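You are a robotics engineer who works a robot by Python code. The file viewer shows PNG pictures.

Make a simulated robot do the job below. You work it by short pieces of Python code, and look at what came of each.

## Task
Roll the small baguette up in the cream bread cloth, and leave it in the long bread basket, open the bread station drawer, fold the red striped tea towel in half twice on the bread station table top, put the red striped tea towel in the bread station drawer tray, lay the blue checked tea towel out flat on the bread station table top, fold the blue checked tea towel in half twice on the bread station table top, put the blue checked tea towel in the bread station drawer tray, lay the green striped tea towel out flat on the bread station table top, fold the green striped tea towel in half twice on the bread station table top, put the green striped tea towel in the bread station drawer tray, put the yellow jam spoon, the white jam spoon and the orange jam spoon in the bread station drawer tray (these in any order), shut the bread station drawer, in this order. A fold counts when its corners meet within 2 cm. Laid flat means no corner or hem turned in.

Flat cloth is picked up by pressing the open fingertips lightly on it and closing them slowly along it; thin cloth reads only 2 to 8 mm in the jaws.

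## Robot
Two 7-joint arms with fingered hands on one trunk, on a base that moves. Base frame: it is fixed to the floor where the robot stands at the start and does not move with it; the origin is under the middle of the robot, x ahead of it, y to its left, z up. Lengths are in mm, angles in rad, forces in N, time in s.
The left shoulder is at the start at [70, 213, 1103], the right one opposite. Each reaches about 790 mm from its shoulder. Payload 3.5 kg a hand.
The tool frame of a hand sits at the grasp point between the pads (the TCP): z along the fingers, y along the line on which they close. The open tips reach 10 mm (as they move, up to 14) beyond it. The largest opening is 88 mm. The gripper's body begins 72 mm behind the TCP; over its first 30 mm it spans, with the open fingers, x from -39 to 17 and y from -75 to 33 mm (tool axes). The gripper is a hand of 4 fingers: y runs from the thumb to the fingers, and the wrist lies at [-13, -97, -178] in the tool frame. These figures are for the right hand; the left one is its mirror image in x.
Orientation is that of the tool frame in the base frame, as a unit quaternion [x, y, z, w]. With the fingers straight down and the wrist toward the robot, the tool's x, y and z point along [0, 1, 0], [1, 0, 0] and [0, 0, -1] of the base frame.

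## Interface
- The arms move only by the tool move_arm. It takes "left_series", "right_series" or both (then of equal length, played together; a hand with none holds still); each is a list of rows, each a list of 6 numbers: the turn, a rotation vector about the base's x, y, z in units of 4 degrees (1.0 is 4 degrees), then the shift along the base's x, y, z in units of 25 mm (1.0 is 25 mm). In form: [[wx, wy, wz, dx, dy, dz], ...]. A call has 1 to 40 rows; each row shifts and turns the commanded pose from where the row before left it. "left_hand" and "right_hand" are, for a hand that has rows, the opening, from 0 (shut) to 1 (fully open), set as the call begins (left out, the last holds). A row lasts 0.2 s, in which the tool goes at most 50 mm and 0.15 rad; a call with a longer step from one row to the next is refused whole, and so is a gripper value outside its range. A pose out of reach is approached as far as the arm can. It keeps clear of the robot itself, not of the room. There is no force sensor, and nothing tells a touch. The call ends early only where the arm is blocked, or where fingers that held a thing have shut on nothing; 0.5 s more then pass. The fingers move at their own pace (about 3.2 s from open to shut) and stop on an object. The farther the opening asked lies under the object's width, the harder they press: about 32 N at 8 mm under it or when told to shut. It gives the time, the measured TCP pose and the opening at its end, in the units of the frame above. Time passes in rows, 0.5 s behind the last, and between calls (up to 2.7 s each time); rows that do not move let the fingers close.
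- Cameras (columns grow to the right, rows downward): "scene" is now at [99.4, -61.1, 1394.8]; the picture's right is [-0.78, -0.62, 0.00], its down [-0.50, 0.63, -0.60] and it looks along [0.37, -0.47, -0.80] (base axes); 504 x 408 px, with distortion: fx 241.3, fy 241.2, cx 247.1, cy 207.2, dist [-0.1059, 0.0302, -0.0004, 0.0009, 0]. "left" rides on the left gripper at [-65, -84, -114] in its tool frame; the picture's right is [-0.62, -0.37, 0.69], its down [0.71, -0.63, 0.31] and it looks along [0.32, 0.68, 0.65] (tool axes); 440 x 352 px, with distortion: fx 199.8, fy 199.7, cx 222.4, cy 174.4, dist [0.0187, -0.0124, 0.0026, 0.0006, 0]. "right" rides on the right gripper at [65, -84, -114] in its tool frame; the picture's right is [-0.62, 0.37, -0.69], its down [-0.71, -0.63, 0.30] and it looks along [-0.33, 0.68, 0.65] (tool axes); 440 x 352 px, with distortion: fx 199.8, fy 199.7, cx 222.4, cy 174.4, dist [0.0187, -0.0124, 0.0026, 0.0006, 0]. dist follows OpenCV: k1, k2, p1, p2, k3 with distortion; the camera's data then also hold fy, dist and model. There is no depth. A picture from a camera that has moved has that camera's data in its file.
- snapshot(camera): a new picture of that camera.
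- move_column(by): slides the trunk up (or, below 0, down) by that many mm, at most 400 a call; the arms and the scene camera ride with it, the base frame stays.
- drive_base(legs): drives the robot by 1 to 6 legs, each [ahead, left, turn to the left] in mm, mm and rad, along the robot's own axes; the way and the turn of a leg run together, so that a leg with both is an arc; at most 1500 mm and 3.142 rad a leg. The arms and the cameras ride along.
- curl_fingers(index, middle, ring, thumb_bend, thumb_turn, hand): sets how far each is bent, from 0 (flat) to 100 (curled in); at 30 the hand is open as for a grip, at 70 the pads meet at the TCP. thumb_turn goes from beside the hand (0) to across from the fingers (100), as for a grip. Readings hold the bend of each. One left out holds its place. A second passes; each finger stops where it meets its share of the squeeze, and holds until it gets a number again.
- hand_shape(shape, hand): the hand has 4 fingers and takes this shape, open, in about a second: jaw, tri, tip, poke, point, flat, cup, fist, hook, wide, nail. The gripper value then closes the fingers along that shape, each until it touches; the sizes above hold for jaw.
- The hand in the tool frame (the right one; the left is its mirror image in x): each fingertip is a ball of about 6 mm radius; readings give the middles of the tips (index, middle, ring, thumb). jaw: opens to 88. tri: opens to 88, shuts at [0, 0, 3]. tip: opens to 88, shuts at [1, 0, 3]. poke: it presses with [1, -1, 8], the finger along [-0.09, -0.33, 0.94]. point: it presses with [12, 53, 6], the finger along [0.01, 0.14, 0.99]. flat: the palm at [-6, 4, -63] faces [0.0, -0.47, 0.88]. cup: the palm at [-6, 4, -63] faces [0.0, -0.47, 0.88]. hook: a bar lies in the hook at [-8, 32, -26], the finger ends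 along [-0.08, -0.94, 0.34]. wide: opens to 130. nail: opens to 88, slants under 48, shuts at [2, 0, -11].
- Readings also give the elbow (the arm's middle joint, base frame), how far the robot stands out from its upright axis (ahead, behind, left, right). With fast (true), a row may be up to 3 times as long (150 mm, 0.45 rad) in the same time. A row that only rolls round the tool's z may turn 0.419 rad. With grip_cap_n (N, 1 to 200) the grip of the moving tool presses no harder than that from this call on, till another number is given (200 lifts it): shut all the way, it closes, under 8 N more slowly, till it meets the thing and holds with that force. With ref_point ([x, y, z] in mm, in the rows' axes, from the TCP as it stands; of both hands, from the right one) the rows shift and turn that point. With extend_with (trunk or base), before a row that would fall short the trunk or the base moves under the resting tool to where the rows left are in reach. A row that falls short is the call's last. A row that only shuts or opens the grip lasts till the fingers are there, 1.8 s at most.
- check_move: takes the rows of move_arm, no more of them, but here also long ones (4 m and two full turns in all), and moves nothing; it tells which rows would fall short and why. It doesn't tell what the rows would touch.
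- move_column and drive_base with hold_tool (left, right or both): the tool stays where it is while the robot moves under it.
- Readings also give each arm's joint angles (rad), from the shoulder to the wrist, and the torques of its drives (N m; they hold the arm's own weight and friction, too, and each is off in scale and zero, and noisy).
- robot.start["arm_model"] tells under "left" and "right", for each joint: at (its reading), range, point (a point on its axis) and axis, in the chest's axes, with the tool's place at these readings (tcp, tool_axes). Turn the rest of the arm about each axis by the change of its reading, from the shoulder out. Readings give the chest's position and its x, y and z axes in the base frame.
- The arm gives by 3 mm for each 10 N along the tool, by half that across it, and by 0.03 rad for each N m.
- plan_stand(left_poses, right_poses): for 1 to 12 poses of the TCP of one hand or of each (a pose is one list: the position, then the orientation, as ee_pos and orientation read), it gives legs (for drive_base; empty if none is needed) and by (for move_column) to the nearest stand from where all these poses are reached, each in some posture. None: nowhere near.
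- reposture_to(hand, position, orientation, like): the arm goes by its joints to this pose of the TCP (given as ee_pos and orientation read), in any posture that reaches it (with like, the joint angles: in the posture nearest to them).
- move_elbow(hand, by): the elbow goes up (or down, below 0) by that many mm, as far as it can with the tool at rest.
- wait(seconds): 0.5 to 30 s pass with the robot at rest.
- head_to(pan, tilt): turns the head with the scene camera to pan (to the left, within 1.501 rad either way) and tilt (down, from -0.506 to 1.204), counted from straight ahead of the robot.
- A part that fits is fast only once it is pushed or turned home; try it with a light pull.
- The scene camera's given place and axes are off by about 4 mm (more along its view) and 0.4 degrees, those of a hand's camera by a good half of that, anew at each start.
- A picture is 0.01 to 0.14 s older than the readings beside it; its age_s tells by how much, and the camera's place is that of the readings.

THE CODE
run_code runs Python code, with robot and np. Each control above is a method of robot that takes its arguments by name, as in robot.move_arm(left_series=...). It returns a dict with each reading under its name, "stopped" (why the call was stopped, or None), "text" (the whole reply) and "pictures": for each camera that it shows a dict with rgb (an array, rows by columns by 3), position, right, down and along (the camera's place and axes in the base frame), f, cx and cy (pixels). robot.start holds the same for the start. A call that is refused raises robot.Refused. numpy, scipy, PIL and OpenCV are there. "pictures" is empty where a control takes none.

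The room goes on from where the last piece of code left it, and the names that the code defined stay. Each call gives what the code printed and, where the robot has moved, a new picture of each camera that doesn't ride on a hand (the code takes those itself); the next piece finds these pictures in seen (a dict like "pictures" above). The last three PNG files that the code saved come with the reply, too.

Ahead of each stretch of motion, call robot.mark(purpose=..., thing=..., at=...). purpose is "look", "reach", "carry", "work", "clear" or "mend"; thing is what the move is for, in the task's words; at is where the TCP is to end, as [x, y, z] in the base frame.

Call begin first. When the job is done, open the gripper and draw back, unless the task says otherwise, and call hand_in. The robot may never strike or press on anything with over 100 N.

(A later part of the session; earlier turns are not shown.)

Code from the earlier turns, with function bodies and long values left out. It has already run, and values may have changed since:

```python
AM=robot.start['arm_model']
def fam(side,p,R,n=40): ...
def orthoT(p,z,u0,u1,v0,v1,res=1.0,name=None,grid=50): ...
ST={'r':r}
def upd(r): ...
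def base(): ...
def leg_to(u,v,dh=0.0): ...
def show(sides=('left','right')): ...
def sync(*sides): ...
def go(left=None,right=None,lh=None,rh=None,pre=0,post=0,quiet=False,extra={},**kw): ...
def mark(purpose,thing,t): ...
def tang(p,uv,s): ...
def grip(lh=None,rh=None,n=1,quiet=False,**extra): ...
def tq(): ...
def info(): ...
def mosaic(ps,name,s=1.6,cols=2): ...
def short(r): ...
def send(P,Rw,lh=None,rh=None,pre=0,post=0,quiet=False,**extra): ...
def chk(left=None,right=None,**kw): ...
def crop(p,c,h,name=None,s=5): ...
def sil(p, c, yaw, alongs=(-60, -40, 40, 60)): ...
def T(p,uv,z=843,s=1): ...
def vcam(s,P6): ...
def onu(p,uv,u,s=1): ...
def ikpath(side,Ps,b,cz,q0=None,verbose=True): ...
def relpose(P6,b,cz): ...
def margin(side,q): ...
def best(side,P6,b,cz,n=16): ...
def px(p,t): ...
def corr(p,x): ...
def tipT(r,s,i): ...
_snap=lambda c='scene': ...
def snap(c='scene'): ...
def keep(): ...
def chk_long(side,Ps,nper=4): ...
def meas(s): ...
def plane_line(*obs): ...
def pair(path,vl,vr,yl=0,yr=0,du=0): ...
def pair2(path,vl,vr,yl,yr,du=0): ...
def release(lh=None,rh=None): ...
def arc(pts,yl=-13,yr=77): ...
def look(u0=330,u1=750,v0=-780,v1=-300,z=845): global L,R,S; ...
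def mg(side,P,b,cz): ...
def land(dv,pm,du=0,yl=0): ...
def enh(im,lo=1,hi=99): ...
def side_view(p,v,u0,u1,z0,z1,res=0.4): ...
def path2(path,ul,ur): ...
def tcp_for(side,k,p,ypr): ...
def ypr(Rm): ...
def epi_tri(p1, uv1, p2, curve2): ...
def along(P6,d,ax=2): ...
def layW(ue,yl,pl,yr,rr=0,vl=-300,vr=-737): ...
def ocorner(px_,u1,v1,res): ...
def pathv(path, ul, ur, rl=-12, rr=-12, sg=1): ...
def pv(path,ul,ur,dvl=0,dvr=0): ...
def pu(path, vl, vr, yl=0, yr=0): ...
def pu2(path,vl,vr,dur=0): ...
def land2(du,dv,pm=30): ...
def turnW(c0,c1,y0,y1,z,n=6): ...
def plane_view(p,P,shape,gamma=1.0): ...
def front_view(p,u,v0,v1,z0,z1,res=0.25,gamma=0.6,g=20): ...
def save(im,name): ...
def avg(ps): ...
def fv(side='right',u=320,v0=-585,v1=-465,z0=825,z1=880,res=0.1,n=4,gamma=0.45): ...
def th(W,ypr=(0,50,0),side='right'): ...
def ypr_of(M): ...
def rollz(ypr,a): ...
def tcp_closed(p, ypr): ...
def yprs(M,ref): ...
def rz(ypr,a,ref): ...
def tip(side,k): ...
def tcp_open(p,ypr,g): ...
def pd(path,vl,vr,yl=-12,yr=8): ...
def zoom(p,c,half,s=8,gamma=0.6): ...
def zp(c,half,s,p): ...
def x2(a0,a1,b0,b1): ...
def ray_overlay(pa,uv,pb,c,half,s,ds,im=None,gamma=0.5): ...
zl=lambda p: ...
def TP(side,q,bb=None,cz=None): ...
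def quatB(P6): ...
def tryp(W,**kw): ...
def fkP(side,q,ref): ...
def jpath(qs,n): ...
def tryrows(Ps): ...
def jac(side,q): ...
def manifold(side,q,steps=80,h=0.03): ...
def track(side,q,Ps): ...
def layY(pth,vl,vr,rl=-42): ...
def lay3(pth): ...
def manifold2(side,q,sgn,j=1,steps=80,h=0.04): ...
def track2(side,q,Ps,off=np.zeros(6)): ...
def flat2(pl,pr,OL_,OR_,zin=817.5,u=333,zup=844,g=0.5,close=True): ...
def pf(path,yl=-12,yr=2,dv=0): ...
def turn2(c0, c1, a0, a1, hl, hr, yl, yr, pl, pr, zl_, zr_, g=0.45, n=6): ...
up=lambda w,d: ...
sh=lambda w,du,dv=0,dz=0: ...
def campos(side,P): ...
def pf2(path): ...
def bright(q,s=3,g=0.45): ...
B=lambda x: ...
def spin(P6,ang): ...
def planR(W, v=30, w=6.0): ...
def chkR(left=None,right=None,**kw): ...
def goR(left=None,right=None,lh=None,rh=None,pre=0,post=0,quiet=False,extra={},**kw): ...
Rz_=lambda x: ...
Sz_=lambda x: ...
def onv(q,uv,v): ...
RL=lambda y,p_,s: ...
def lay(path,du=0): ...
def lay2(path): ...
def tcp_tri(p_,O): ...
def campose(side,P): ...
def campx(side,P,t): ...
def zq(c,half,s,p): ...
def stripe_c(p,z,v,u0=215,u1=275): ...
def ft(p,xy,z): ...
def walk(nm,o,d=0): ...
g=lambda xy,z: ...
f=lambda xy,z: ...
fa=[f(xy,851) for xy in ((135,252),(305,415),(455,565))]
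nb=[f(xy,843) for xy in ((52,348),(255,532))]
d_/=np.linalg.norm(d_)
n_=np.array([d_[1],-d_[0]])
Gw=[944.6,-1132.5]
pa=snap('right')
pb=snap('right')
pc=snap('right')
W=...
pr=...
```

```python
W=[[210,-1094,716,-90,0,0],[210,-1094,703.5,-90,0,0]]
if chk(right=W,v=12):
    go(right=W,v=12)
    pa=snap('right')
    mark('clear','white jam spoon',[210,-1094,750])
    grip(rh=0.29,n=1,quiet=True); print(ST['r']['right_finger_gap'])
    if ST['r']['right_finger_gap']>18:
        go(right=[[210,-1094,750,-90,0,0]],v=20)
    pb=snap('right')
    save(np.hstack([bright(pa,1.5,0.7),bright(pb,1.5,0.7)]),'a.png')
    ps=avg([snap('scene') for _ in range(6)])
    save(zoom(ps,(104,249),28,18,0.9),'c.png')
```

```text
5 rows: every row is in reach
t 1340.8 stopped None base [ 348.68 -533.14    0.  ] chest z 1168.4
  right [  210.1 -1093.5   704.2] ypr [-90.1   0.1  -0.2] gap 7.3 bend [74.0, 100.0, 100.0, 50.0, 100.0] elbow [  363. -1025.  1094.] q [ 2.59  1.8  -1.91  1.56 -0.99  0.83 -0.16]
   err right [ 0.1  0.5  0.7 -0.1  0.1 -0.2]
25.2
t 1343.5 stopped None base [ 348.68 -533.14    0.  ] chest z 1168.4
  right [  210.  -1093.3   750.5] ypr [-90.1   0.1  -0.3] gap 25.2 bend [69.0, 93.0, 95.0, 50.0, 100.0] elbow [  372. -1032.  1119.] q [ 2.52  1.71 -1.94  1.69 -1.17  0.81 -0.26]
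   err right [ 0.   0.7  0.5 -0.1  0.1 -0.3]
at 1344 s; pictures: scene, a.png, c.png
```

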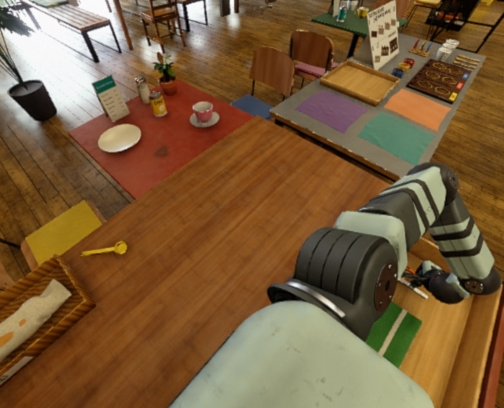

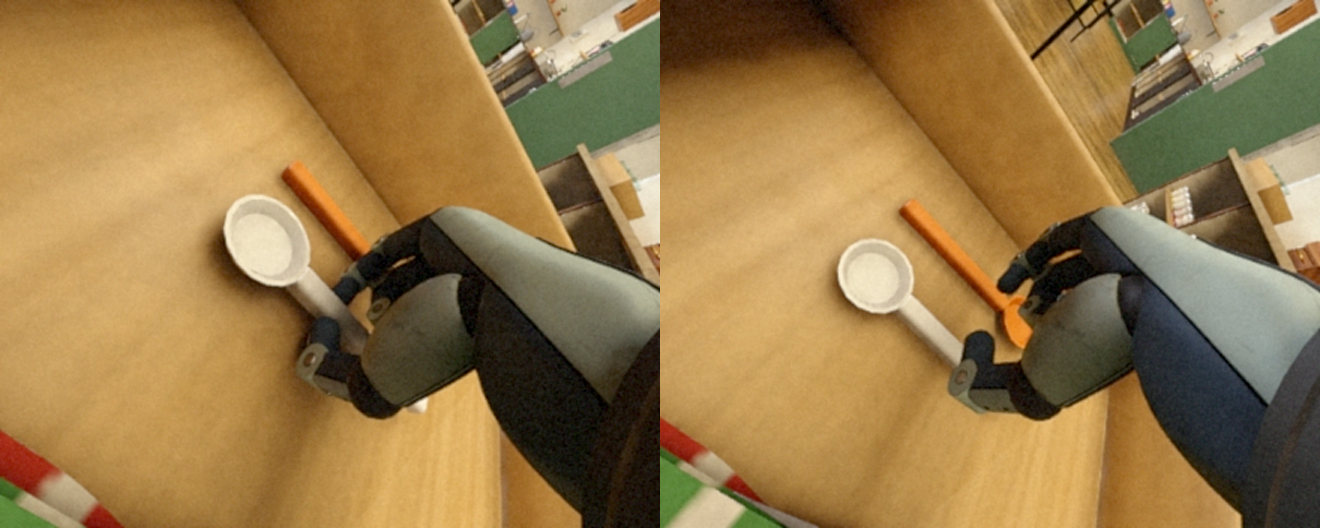

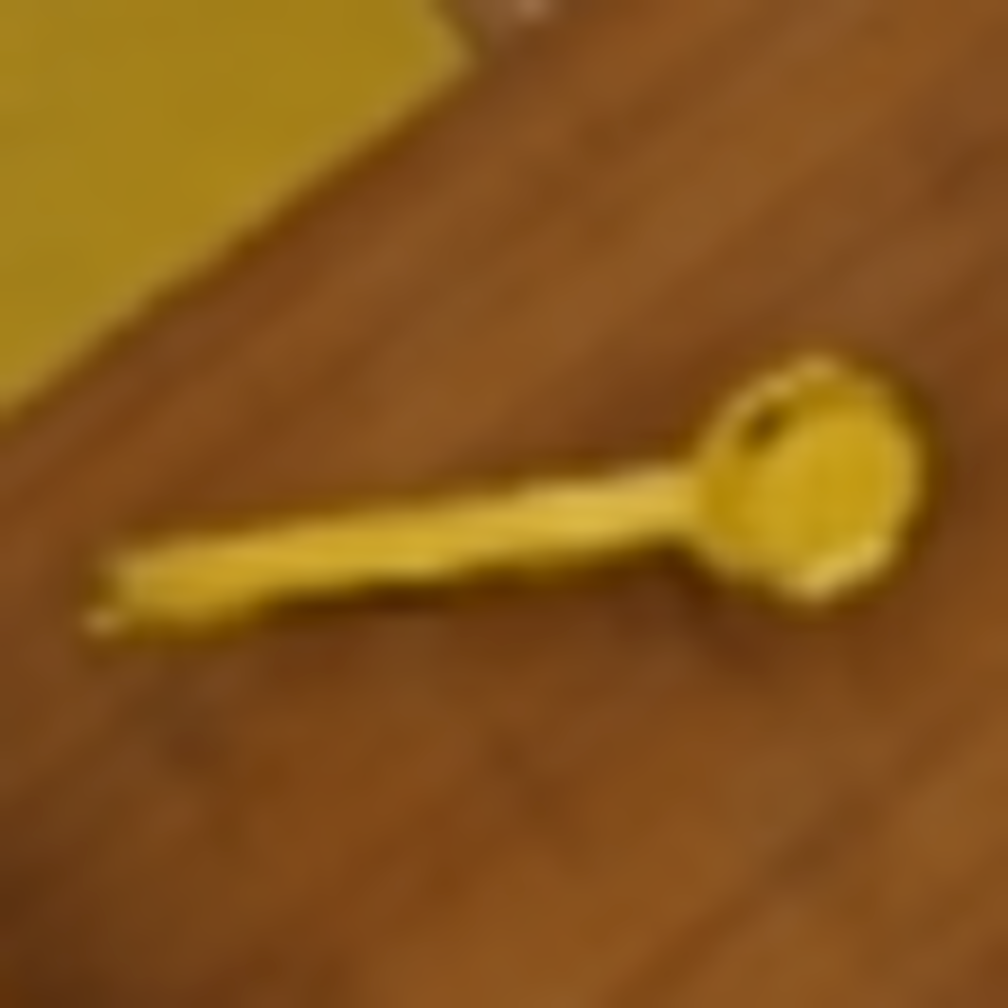

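```python
W=[[230,-1100,850,-88,0,0],[350,-1110,905,-78,0,0],[620,-1020,925,-50,0,0],[850,-720,915,-38,0,0],[930,-533,876,-39,0,0]]
ok=chk(right=W+[[930,-533,838.5,-39,0,0]],v=42)
print(best('right',[930,-533,838.5,-39,0,0],[348.7,-533.1,0],1168,n=30), AM['right']['range'])
```

```text
32 rows: every row is in reach
(np.float64(0.29), array([ 0.86, -0.07,  2.19,  1.16,  0.04,  1.72, -1.62]), array([ 301., -167., -178.])) [[-1.15192, 2.96706], [-0.40143, 2.56563], [-2.56563, 2.56563], [0.03491, 2.51327], [-1.46608, 1.46608], [-2.00713, 2.00713], [-3.00197, 3.00197]]
at 1344 s; pictures: scene
```

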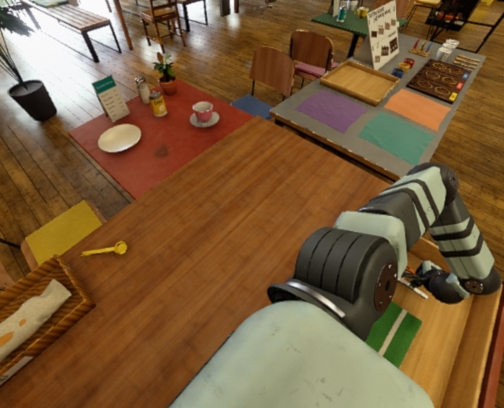

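```python
mark('reach','yellow jam spoon',[930,-533,839])
W[-1]=[930,-533,880,-39,0,0]
go(right=W,v=42)
pr=avg([snap('right') for _ in range(6)])
save(bright(pr,2,0.8),'a.png')
save(zoom(pr,(165,195),62,8,0.8),'b.png')
```

```text
STOPPED: None ["right hand out of reach, approached as far as the arm can: row 19 (row 19: the arm would meet the robot's body; short by 21.0 mm and 0.017 rad)"]
t 1349.0 stopped None base [ 348.68 -533.14    0.  ] chest z 1168.1
  right [ 766.1 -863.1  921.9] ypr [-40.9   0.1  -0.1] gap 25.2 bend [69.0, 93.0, 95.0, 50.0, 100.0] elbow [ 638. -665. 1354.] q [ 2.37 -0.31 -0.45  2.36 -0.12  0.41  0.7 ]
Traceback (most recent call last):
  File "code485", line 3, in <module>
    go(right=W,v=42)
    ~~^^^^^^^^^^^^^^
  File "code11", line 61, in go
    return send(P,Rw,lh,rh,pre,post,quiet,**extra)
  File "code26", line 16, in send
    raise RuntimeError('move ended early')
RuntimeError: move ended early
at 1349 s; pictures: scene
```

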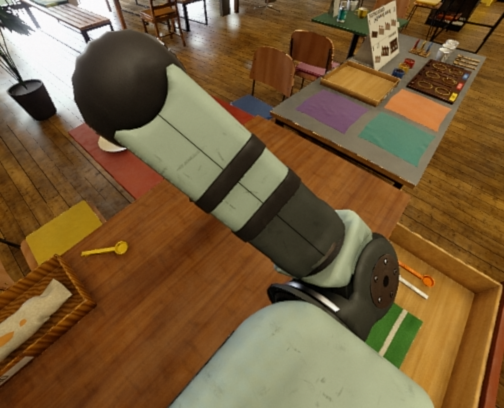

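```python
b_=[348.7,-533.1,0]
Pp=[930,-533,900,-39,0,0]
p_,R_=relpose(Pp,b_,1168); F=fam('right',p_,R_,60)
for el,q_ in F: print(el.round(),q_.round(2),round(margin('right',q_),2))
```

```text
[ 310. -162. -164.] [ 0.9  -0.09  2.33  1.25  0.24  1.86 -1.56] 0.15
[ 310. -148. -158.] [ 0.91 -0.16  2.5   1.17  0.71  1.88 -1.21] 0.07
[ 310. -147. -157.] [ 0.91 -0.16  2.51  1.17  0.74  1.88 -1.19] 0.06
[ 317. -164. -153.] [ 0.97 -0.07  2.06  1.21 -0.52  1.87 -2.1 ] 0.14
[ 317. -164. -153.] [ 0.97 -0.07  2.06  1.21 -0.53  1.87 -2.11] 0.14
[ 318. -163. -152.] [ 0.98 -0.08  2.04  1.21 -0.57  1.87 -2.14] 0.14
[ 318. -163. -151.] [ 0.98 -0.08  2.04  1.2  -0.57  1.87 -2.14] 0.14
[ 318. -163. -151.] [ 0.98 -0.08  2.04  1.2  -0.58  1.87 -2.15] 0.14
[ 321. -154. -143.] [ 1.01 -0.1   1.95  1.13 -0.85  1.89 -2.35] 0.12
[ 321. -152. -141.] [ 1.02 -0.11  1.93  1.11 -0.91  1.89 -2.4 ] 0.12
[ 322. -137. -132.] [ 1.06 -0.16  1.87  1.01 -1.16  1.91 -2.61] 0.1
[341. -98.  22.] [ 1.69 -0.3   1.12  0.83  1.45  0.21  0.26] 0.02
[341. -98.  22.] [ 1.69 -0.3   1.12  0.83  1.45  0.21  0.26] 0.02
[341. -97.  23.] [ 1.7  -0.3   1.11  0.83  1.44  0.2   0.26] 0.02
[341. -97.  23.] [ 1.7  -0.3   1.11  0.83  1.44  0.2   0.26] 0.02
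[341. -97.  23.] [ 1.7  -0.3   1.11  0.83  1.44  0.2   0.26] 0.02
[341. -97.  23.] [ 1.7  -0.3   1.11  0.83  1.44  0.2   0.26] 0.02
[341. -97.  23.] [ 1.7  -0.31  1.11  0.83  1.44  0.2   0.26] 0.03
[341. -97.  23.] [ 1.7  -0.31  1.11  0.83  1.44  0.2   0.26] 0.03
[340. -97.  24.] [ 1.7  -0.31  1.09  0.84  1.43  0.18  0.27] 0.03
[340. -97.  25.] [ 1.71 -0.31  1.09  0.84  1.43  0.18  0.27] 0.04
[339. -95.  28.] [ 1.72 -0.32  1.05  0.85  1.41  0.14  0.29] 0.05
[338. -93.  31.] [ 1.74 -0.32  1.01  0.87  1.39  0.1   0.31] 0.07
[334. -88.  41.] [ 1.79 -0.35  0.89  0.92  1.32 -0.02  0.38] 0.05
[334. -88.  41.] [ 1.79 -0.35  0.89  0.92  1.32 -0.02  0.38] 0.05
[331. -84.  48.] [ 1.82 -0.37  0.82  0.95  1.28 -0.09  0.43] 0.03
[331. -83.  49.] [ 1.82 -0.38  0.81  0.95  1.27 -0.1   0.44] 0.03
[331. -83.  49.] [ 1.83 -0.38  0.8   0.96  1.26 -0.1   0.44] 0.02
[330. -82.  50.] [ 1.83 -0.38  0.79  0.96  1.25 -0.11  0.45] 0.02
[330. -82.  50.] [ 1.83 -0.38  0.79  0.96  1.25 -0.11  0.45] 0.02
[330. -82.  50.] [ 1.83 -0.38  0.78  0.96  1.25 -0.12  0.45] 0.02
at 1349 s; pictures: none, as the robot has not moved
```

```python
qn=np.array(ST['r']['right_joint angles'])
for bv in (-400,-350):
    b_=[348.7,bv,0]
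    Pp=[930,-533,885,-39,0,0]
    p_,R_=relpose(Pp,b_,1168); F=fam('right',p_,R_,40)
    print(bv)
    for el,q_ in F[::3]: print(el.round(),q_.round(2),round(margin('right',q_),2))
    dv=bv+533.1
    Wv=[[850,-830,915,-40,0,0],[925,-533-dv-20,890,-39,0,0],[930,-533-dv,880,-39,0,0],[930,-533-dv,838.5,-39,0,0]]
    chk(right=Wv,v=36)
```

```text
-400
[ 278. -250. -205.] [ 0.71  0.19  2.54  1.55  0.29  1.82 -1.74] 0.02
[ 288. -266. -190.] [ 0.79  0.26  2.26  1.54 -0.42  1.83 -2.19] 0.18
[ 316. -257. -155.] [ 0.98  0.25  1.9   1.39 -1.23  1.92 -2.73] 0.08
[ 362. -238.   24.] [1.68 0.18 1.21 1.32 1.44 0.43 0.27] 0.03
[ 359. -219.   58.] [1.82 0.11 0.95 1.38 1.27 0.24 0.38] 0.2
[ 336. -149.  112.] [ 2.05 -0.17  0.43  1.49  0.82 -0.08  0.69] 0.23
[ 316. -101.  120.] [ 2.12 -0.36  0.16  1.53  0.52 -0.19  0.89] 0.04
10 rows: every row is in reach
-350
[ 281. -293. -188.] [ 0.78  0.36  2.25  1.57 -0.71  1.81 -2.48] 0.2
[ 302. -288. -164.] [ 0.91  0.35  2.01  1.47 -1.23  1.88 -2.82] 0.12
[ 354. -283.   26.] [1.69 0.34 1.2  1.42 1.4  0.47 0.21] 0.07
[ 353. -265.   60.] [1.83 0.26 0.95 1.46 1.24 0.31 0.31] 0.22
[ 352. -257.   70.] [1.87 0.23 0.87 1.48 1.19 0.26 0.35] 0.28
[ 349. -238.   89.] [1.95 0.16 0.71 1.51 1.07 0.17 0.43] 0.4
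[ 344. -210.  109.] [2.03 0.05 0.52 1.54 0.9  0.07 0.54] 0.45
[ 320. -121.  128.] [ 2.14 -0.3   0.05  1.61  0.41 -0.11  0.86] 0.1
9 rows: every row is in reach
at 1349 s; pictures: scene
```

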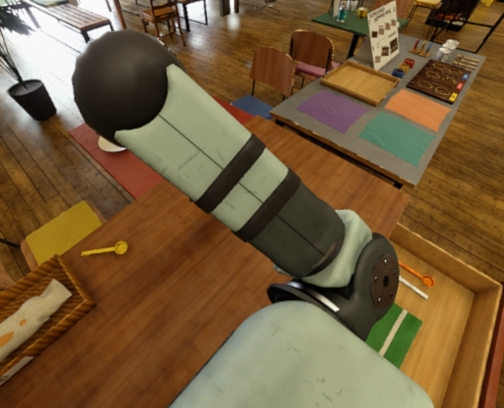

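```python
mark('reach','yellow jam spoon',[930,-533,839])
r=upd(robot.drive_base(legs=[leg_to(348,-350)])); sync(); print(r['stopped']); show(('right',))
W=[[850,-645,915,-40,0,0],[930,-533,880,-39,0,0]]
if chk(right=W,v=36):
    go(right=W,v=36)
    pr=avg([snap('right') for _ in range(6)])
    save(bright(pr,2,0.8),'a.png')
    save(zoom(pr,(165,195),62,8,0.8),'b.png')
```

```text
None
t 1351.8 stopped None base [ 345.99 -353.93    0.01] chest z 1168.8
  right [ 766.8 -681.6  921.8] ypr [-40.5   0.1  -0.3] gap 25.2 bend [69.0, 93.0, 95.0, 50.0, 100.0] elbow [ 634. -508. 1366.] q [ 2.4  -0.22 -0.37  2.35 -0.01  0.41  0.68]
8 rows: every row is in reach
t 1353.9 stopped None base [ 346.01 -354.02    0.01] chest z 1168.6
  right [ 929.7 -533.2  879.3] ypr [-39.   -0.1   0.1] gap 25.2 bend [69.0, 93.0, 95.0, 50.0, 100.0] elbow [ 680. -499. 1295.] q [ 2.12 -0.2   0.17  1.61  0.55 -0.06  0.78]
   err right [-0.3 -0.2 -0.7  0.  -0.1  0.1]
at 1354 s; pictures: scene, a.png, b.png
```

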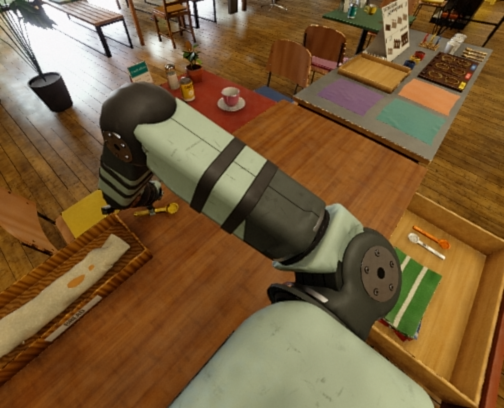

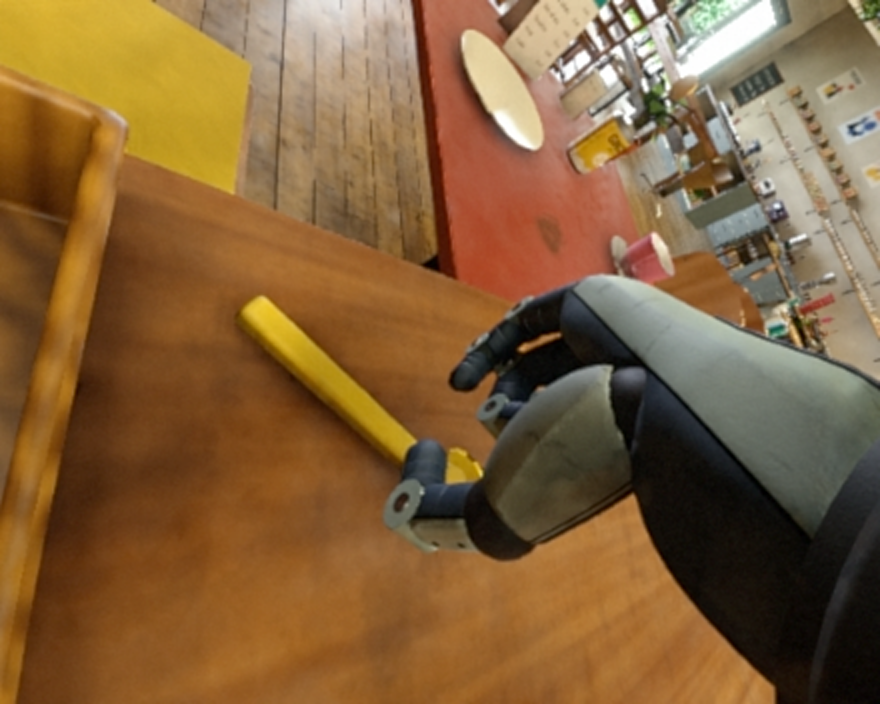

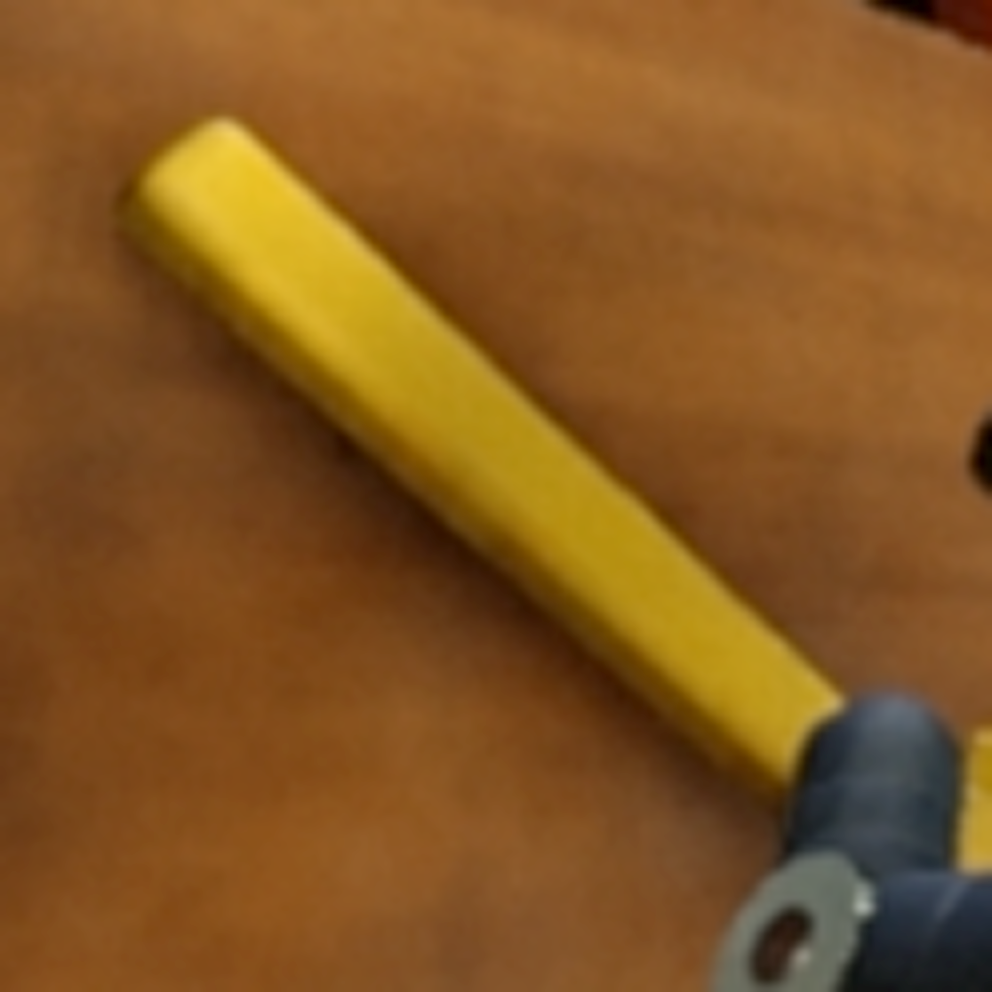

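```python
f=lambda xy,z: T(pr,zq((165,195),62,8,xy),z)[:2]
fa=[f(xy,851) for xy in ((240,120),(840,697))]; nb=[f(xy,843) for xy in ((122,228),(780,802))]
d_=(fa[0]-fa[1])+(nb[0]-nb[1]); d_/=np.linalg.norm(d_); yw=float(np.degrees(np.arctan2(-d_[0],d_[1])))
e_=f((178,148),851); m_=(fa[1]+nb[1])/2
Gy=m_+d_*((e_-m_)@d_-78); print(fa,nb,yw,e_,Gy)
Gy=[float(Gy[0]),float(Gy[1])]
W=[Gy+[856,yw,0,0],Gy+[838.5,yw,0,0]]
if np.hypot(Gy[0]-930,Gy[1]+533)<12 and chk(right=W,v=12):
    go(right=W,v=12)
    pa=snap('right')
    grip(rh=0,n=2,grip_cap_n=5)
    pb=snap('right')
    if 5<ST['r']['right_finger_gap']<14:
        mark('carry','yellow jam spoon',[100,-1048,704])
        go(right=[Gy+[887,yw,0,0]],v=8,ease=False)
    pc=snap('right')
    save(np.hstack([zoom(q_,(190,185),70,4,0.8) for q_ in (pa,pb,pc)]),'a.png')
```

```text
[array([ 981.9, -482.7]), array([ 927.5, -552.1])] [array([ 972. , -475.4]), array([ 916.9, -548.8])] -37.481233213345014 [ 977.5 -477.3] [ 930.54 -539.58]
5 rows: every row is in reach
t 1355.3 stopped None base [ 346.01 -354.02    0.01] chest z 1168.6
  right [ 930.2 -540.1  839.2] ypr [-37.5  -0.   -0.1] gap 25.4 bend [70.0, 93.0, 95.0, 50.0, 100.0] elbow [ 694. -502. 1264.] q [ 2.   -0.19  0.13  1.55  0.52  0.01  0.76]
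   err right [-0.4 -0.6  0.7 -0.  -0.  -0.1]
t 1357.2 stopped None base [ 346.01 -354.02    0.01] chest z 1168.5
  right [ 930.4 -540.   838.5] ypr [-37.5  -0.   -0.1] gap 7.6 bend [74.0, 98.0, 99.0, 50.0, 100.0] elbow [ 694. -502. 1264.] q [ 2.   -0.19  0.13  1.55  0.52  0.01  0.76]
   tips [[3.3, 8.5, -9.6], [-7.3, -1.9, -45.9], [-20.8, -6.0, -51.3], [1.3, -12.6, -11.1]] err [-0.1 -0.4  0.  -0.  -0.  -0.1]
t 1358.9 stopped None base [ 346.01 -354.02    0.01] chest z 1168.5
  right [ 929.9 -539.9  886.7] ypr [-37.5  -0.   -0.1] gap 7.6 bend [74.0, 99.0, 100.0, 50.0, 100.0] elbow [ 678. -505. 1302.] q [ 2.14 -0.18  0.16  1.63  0.52 -0.05  0.74]
   err right [-0.6 -0.3 -0.3 -0.  -0.  -0.1]
at 1359 s; pictures: scene, a.png
```

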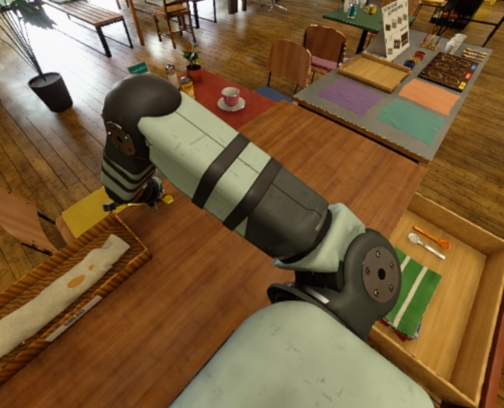

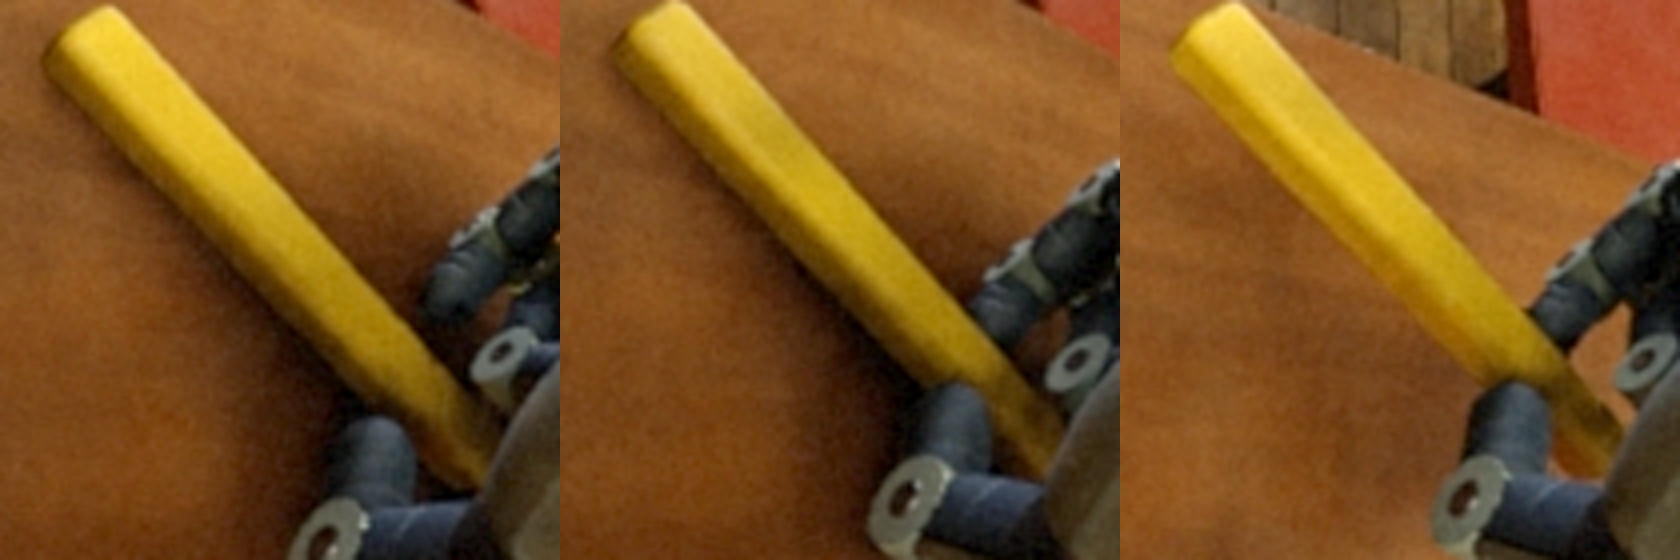

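```python
ps=avg([snap('scene') for _ in range(4)])
save(orthoT(ps,712,-60,400,-1260,-660,0.6,None,50),'a.png')
G=dict(drop=[105,-1048,704,-90,0,0],drop60=[105,-1048,704,-60,0,0],p0=[-60,-830,755,0,65,0],p1=[150,-830,755,0,65,0],p2=[350,-830,755,0,65,0])
for b in ([-90,-540,0],[-200,-540,0],[-300,-540,0]):
    for cz in (1100,1168):
        print(b,cz,{k:mg('right',P_,b,cz) for k,P_ in G.items()})
```

```text
[-90, -540, 0] 1100 {'drop': 0.32, 'drop60': 0.33, 'p0': -1, 'p1': 0.1, 'p2': 0.17}
[-90, -540, 0] 1168 {'drop': 0.55, 'drop60': 0.52, 'p0': -1, 'p1': 0.07, 'p2': 0.05}
[-200, -540, 0] 1100 {'drop': 0.56, 'drop60': 0.49, 'p0': -1, 'p1': 0.16, 'p2': 0.12}
[-200, -540, 0] 1168 {'drop': 0.37, 'drop60': 0.67, 'p0': 0.02, 'p1': 0.12, 'p2': 0.18}
[-300, -540, 0] 1100 {'drop': 0.42, 'drop60': 0.73, 'p0': 0.04, 'p1': 0.11, 'p2': 0.46}
[-300, -540, 0] 1168 {'drop': 0.86, 'drop60': 0.94, 'p0': 0.18, 'p1': 0.23, 'p2': 0.43}
at 1359 s; pictures: a.png
```

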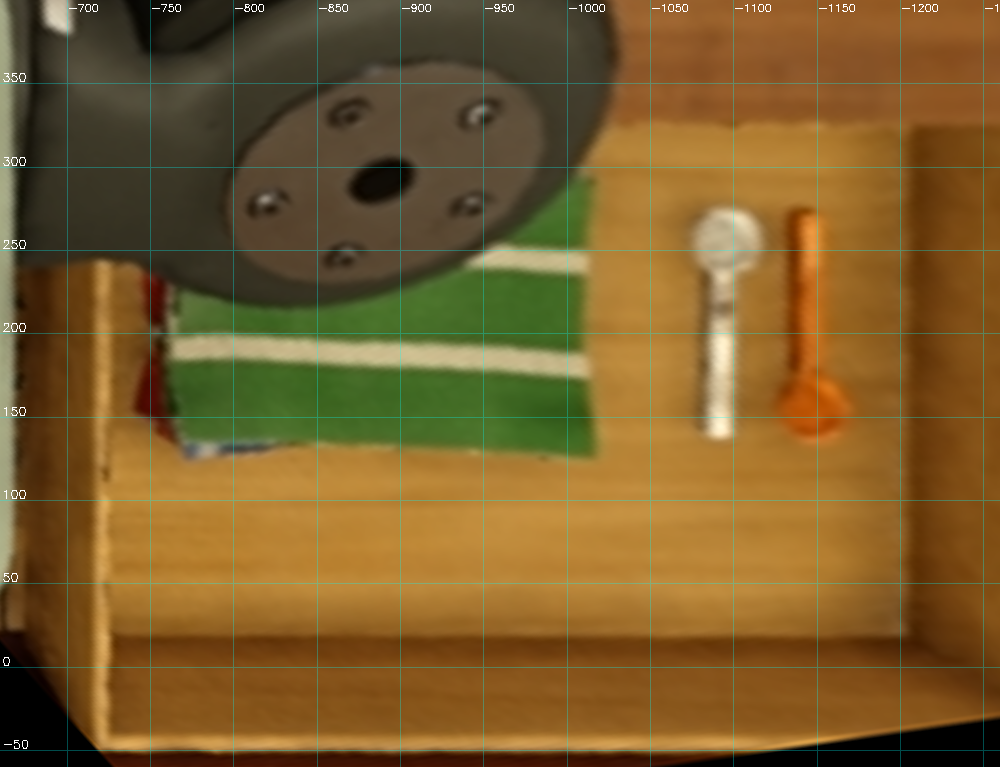

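```python
for b in ([-320,-560,0],[-370,-560,0]):
    print(b,'drop',mg('right',[105,-1048,704,-90,0,0],b,1168),mg('right',[100,-1048,704,-70,0,0],b,1168))
    for v_,O_ in ((-830,[0,50,0]),(-830,[-20,55,0]),(-830,[15,55,0]),(-950,[0,45,0]),(-950,[-20,50,0]),(-950,[0,60,0]),(-950,[-20,60,0])):
        print('  ',v_,O_,[mg('right',[u_,v_,752]+O_,b,1168) for u_ in (-70,60,200,350)])
```

```text
[-320, -560, 0] drop 0.69 0.78
   -830 [0, 50, 0] [0.15, 0.18, 0.28, 0.73]
   -830 [-20, 55, 0] [0.04, -1, 0.18, 0.64]
   -830 [15, 55, 0] [0.11, 0.15, 0.52, 0.46]
   -950 [0, 45, 0] [0.36, 0.1, 0.37, 0.64]
   -950 [-20, 50, 0] [0.07, 0.2, 0.38, 0.69]
   -950 [0, 60, 0] [0.12, 0.12, 0.28, -1]
   -950 [-20, 60, 0] [0.03, 0.05, 0.25, 0.33]
[-370, -560, 0] drop 0.57 0.89
   -830 [0, 50, 0] [0.22, 0.33, 0.5, 0.26]
   -830 [-20, 55, 0] [-1, 0.05, 0.36, -1]
   -830 [15, 55, 0] [0.02, 0.13, 0.34, -1]
   -950 [0, 45, 0] [0.34, 0.24, 0.54, -1]
   -950 [-20, 50, 0] [0.13, 0.18, 0.55, -1]
   -950 [0, 60, 0] [0.11, 0.11, 0.49, -1]
   -950 [-20, 60, 0] [0.03, 0.04, 0.44, -1]
at 1359 s; pictures: none, as the robot has not moved
```

```python
for b in ([-280,-545,0],[-330,-560,0]):
    print(b,'drop',mg('right',[105,-1048,704,-90,0,0],b,1168))
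    for v_,O_ in ((-830,[0,35,0]),(-950,[0,35,0]),(-950,[-10,35,0]),(-950,[0,25,0])):
        print('  ',v_,O_,[mg('right',[u_,v_,710]+O_,b,1168) for u_ in (-100,60,200,325)])
```

```text
[-280, -545, 0] drop 0.8
   -830 [0, 35, 0] [0.04, 0.29, 0.36, 0.8]
   -950 [0, 35, 0] [0.28, 0.35, 0.58, 0.84]
   -950 [-10, 35, 0] [0.07, 0.36, 0.54, 0.9]
   -950 [0, 25, 0] [0.45, 0.53, 0.59, 0.96]
[-330, -560, 0] drop 0.78
   -830 [0, 35, 0] [0.19, 0.47, 0.63, 0.85]
   -950 [0, 35, 0] [0.41, 0.18, 0.68, 0.5]
   -950 [-10, 35, 0] [0.31, 0.14, 0.68, 0.66]
   -950 [0, 25, 0] [0.49, 0.65, 0.99, 0.67]
at 1359 s; pictures: none, as the robot has not moved
```

```python
mark('carry','yellow jam spoon',[105,-1048,704])
r=upd(robot.drive_base(legs=[leg_to(-305,-550)])); sync(); print(r['stopped']); show()
pr=avg([snap('right') for _ in range(3)]); save(bright(pr,2,0.7),'a.png')
ps=avg([snap('scene') for _ in range(4)]); save(bright(ps,2,0.7),'b.png')
```

```text
None
t 1363.3 stopped None base [-304.03 -553.09    0.02] chest z 1168.8
  left [ 133.2 -273.2  974.8] ypr [-19.2  19.9  -0.2] gap 25.4 bend [57.0, 58.0, 95.0, 59.0, 100.0] elbow [-153. -121. 1345.] q [ 2.83  0.81 -0.45  2.4  -0.44  0.34 -1.31]
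  right [ 282.8 -742.2  886.3] ypr [-37.   -0.   -0.1] gap 7.1 bend [74.0, 99.0, 100.0, 50.0, 100.0] elbow [  31. -709. 1301.] q [ 2.14 -0.18  0.16  1.63  0.52 -0.05  0.74]
at 1363 s; pictures: scene, a.png, b.png
```

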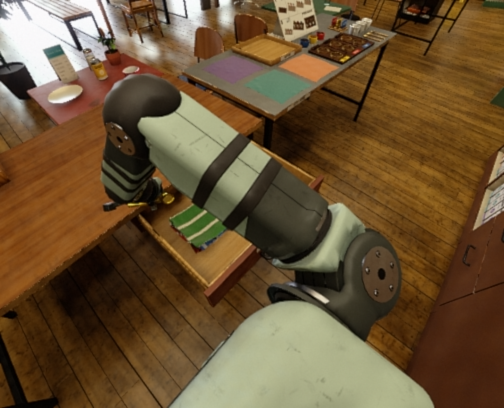

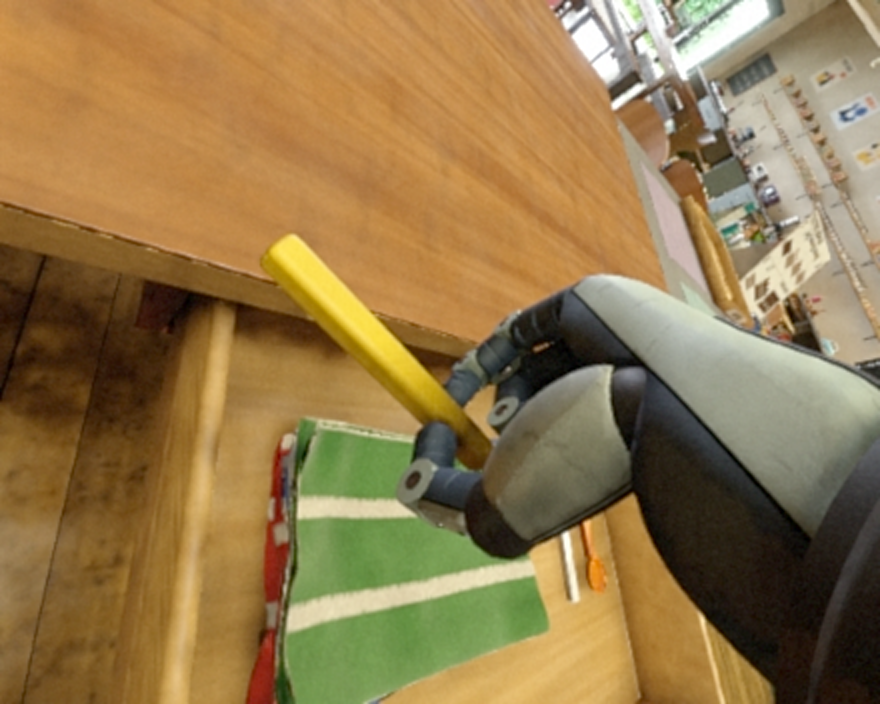

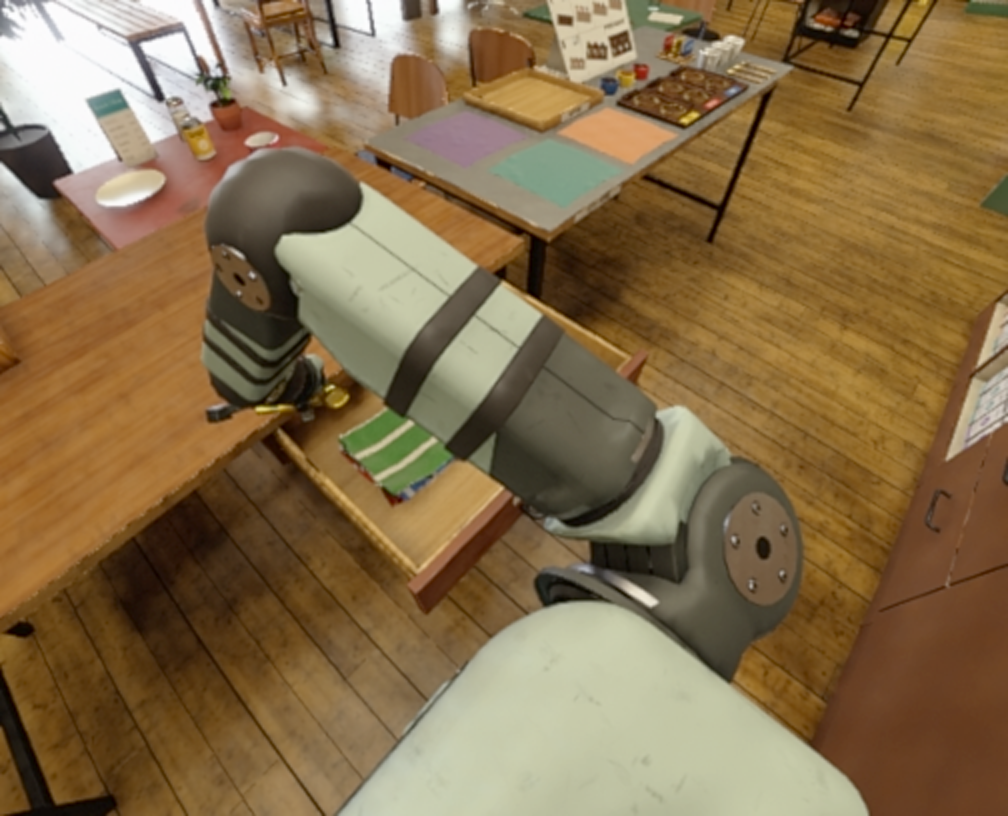

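```python
print('white end',T(pr,(573/2,600/2),713),'orange bowl',T(pr,(597/2,572/2),717),'green corner',T(pr,(548/2,630/2),735),'wall',T(pr,(636/2,680/2),707),T(pr,(615/2,560/2),707),'edge',T(pr,(0,101),843),T(pr,(215,166),843))
print('panel top corners',T(ps,(410/2,588/2),810),T(ps,(420/2,594/2),810),T(ps,(647/2,352/2),810))
W=[[200,-900,860,-60,0,0],[125,-1030,800,-84,0,0],[108,-1048,745,-90,0,0]]
ok=chk(right=W+[[108,-1048,703.5,-90,0,0]],v=32)
```

```text
white end [  136.3 -1108.8   713. ] orange bowl [  155.2 -1168.5   717. ] green corner [  131.1 -1020.    735. ] wall [   24.  -1234.8   707. ] [  157.4 -1244.    707. ] edge [ 348.3 -616.3  843. ] [ 346.7 -789.5  843. ]
panel top corners [  -2.4 -664.6  810. ] [ -17.9 -668.2  810. ] [  -10.5 -1239.4   810. ]
15 rows: every row is in reach
at 1363 s; pictures: scene
```

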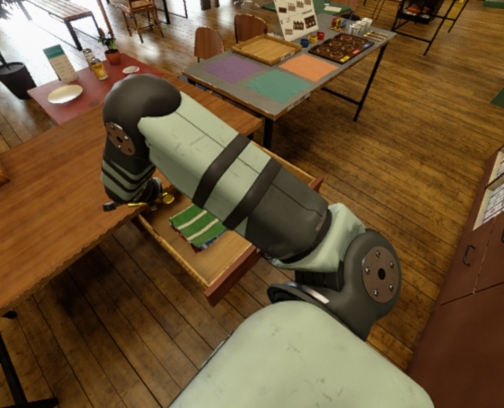

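```python
W=[[200,-900,860,-60,0,0],[128,-1030,805,-84,0,0],[108,-1053,752,-90,0,0]]
if chk(right=W,v=32):
    go(right=W,v=32)
    pr=avg([snap('right') for _ in range(3)]); save(bright(pr,2,0.7),'a.png')
    save(orthoT(pr,712,0,330,-1240,-960,0.4,None,50),'b.png')
```

```text
14 rows: every row is in reach
t 1367.1 stopped None base [-304.01 -553.19    0.02] chest z 1168.7
  right [  108.1 -1052.7   752.9] ypr [-90.1  -0.    0. ] gap 7.3 bend [74.0, 99.0, 100.0, 50.0, 100.0] elbow [  44. -884. 1205.] q [ 1.81  0.39 -0.13  1.63  0.56  0.1   1.16]
   err right [ 0.1  0.3  0.9 -0.1 -0.   0. ]
at 1367 s; pictures: scene, a.png, b.png
```

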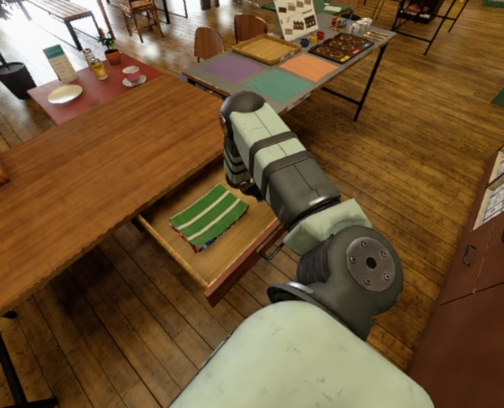

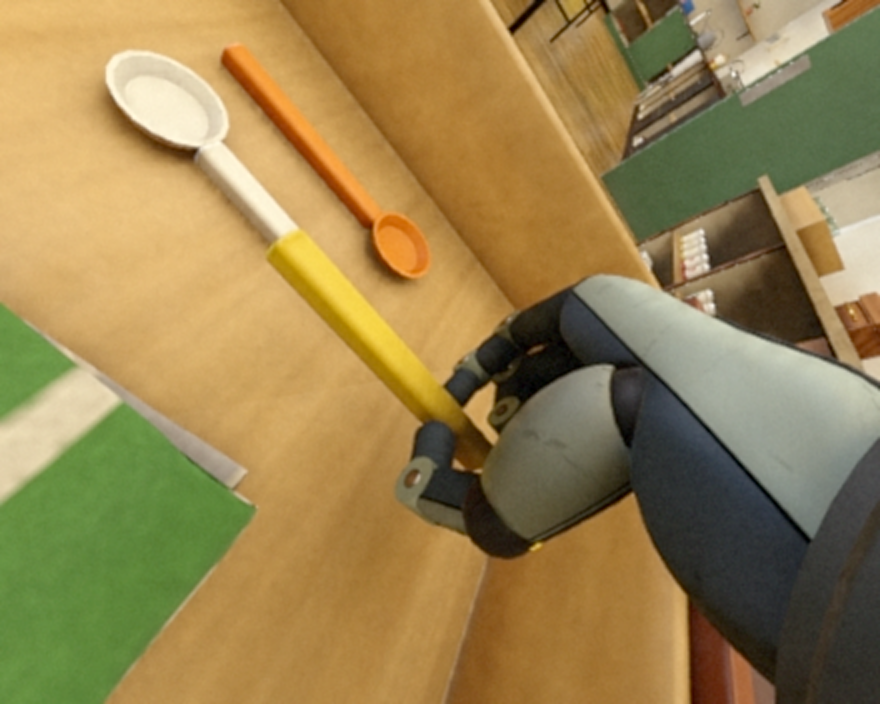

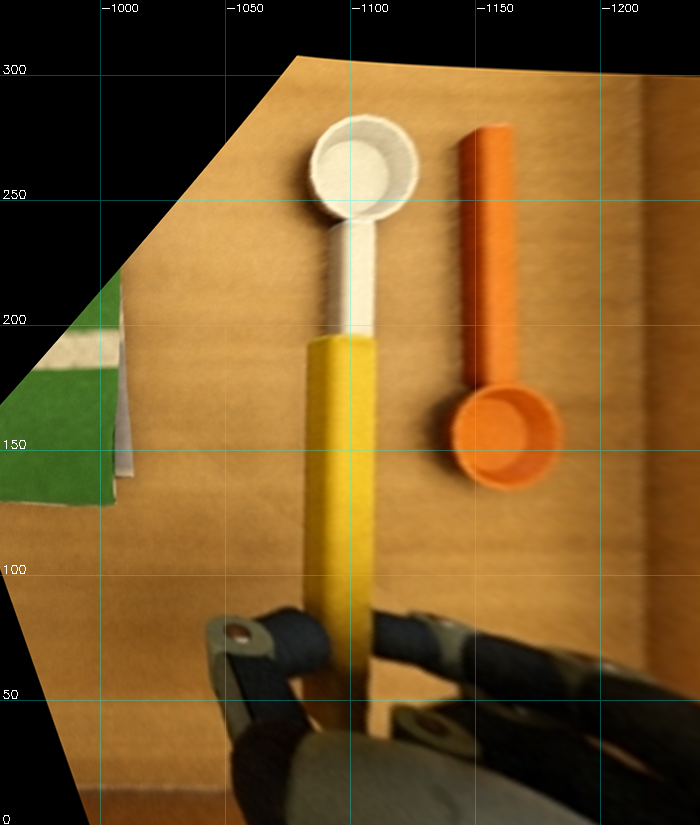

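```python
W=[[108,-1055,717,-90,0,0],[108,-1055,703.5,-90,0,0]]
if chk(right=W,v=13):
    go(right=W,v=13)
    pa=snap('right')
    mark('clear','yellow jam spoon',[108,-1055,755])
    grip(rh=0.29,n=1,quiet=True); print(ST['r']['right_finger_gap'])
    if ST['r']['right_finger_gap']>18:
        go(right=[[108,-1055,755,-90,0,0]],v=20)
    pb=snap('right')
    save(np.hstack([bright(pa,1.5,0.7),bright(pb,1.5,0.7)]),'a.png')
    ps=avg([snap('scene') for _ in range(4)]); save(zoom(ps,(240,240),70,7,0.6),'b.png')
```

```text
5 rows: every row is in reach
t 1368.5 stopped None base [-304.01 -553.19    0.02] chest z 1168.7
  right [  107.9 -1054.8   704.1] ypr [-90.    0.1   0. ] gap 6.3 bend [74.0, 99.0, 100.0, 50.0, 100.0] elbow [  46. -882. 1156.] q [ 1.63  0.39 -0.08  1.48  0.54  0.1   1.18]
   err right [-0.1  0.2  0.6  0.   0.1  0. ]
26.5
t 1371.1 stopped None base [-304.03 -553.09    0.02] chest z 1168.7
  right [  107.7 -1055.2   756. ] ypr [-90.  -0.   0.] gap 26.2 bend [69.0, 93.0, 95.0, 50.0, 100.0] elbow [  42. -886. 1208.] q [ 1.82  0.4  -0.13  1.64  0.56  0.1   1.15]
   err right [-0.3 -0.2  1.   0.  -0.   0. ]
at 1371 s; pictures: scene, a.png, b.png
```

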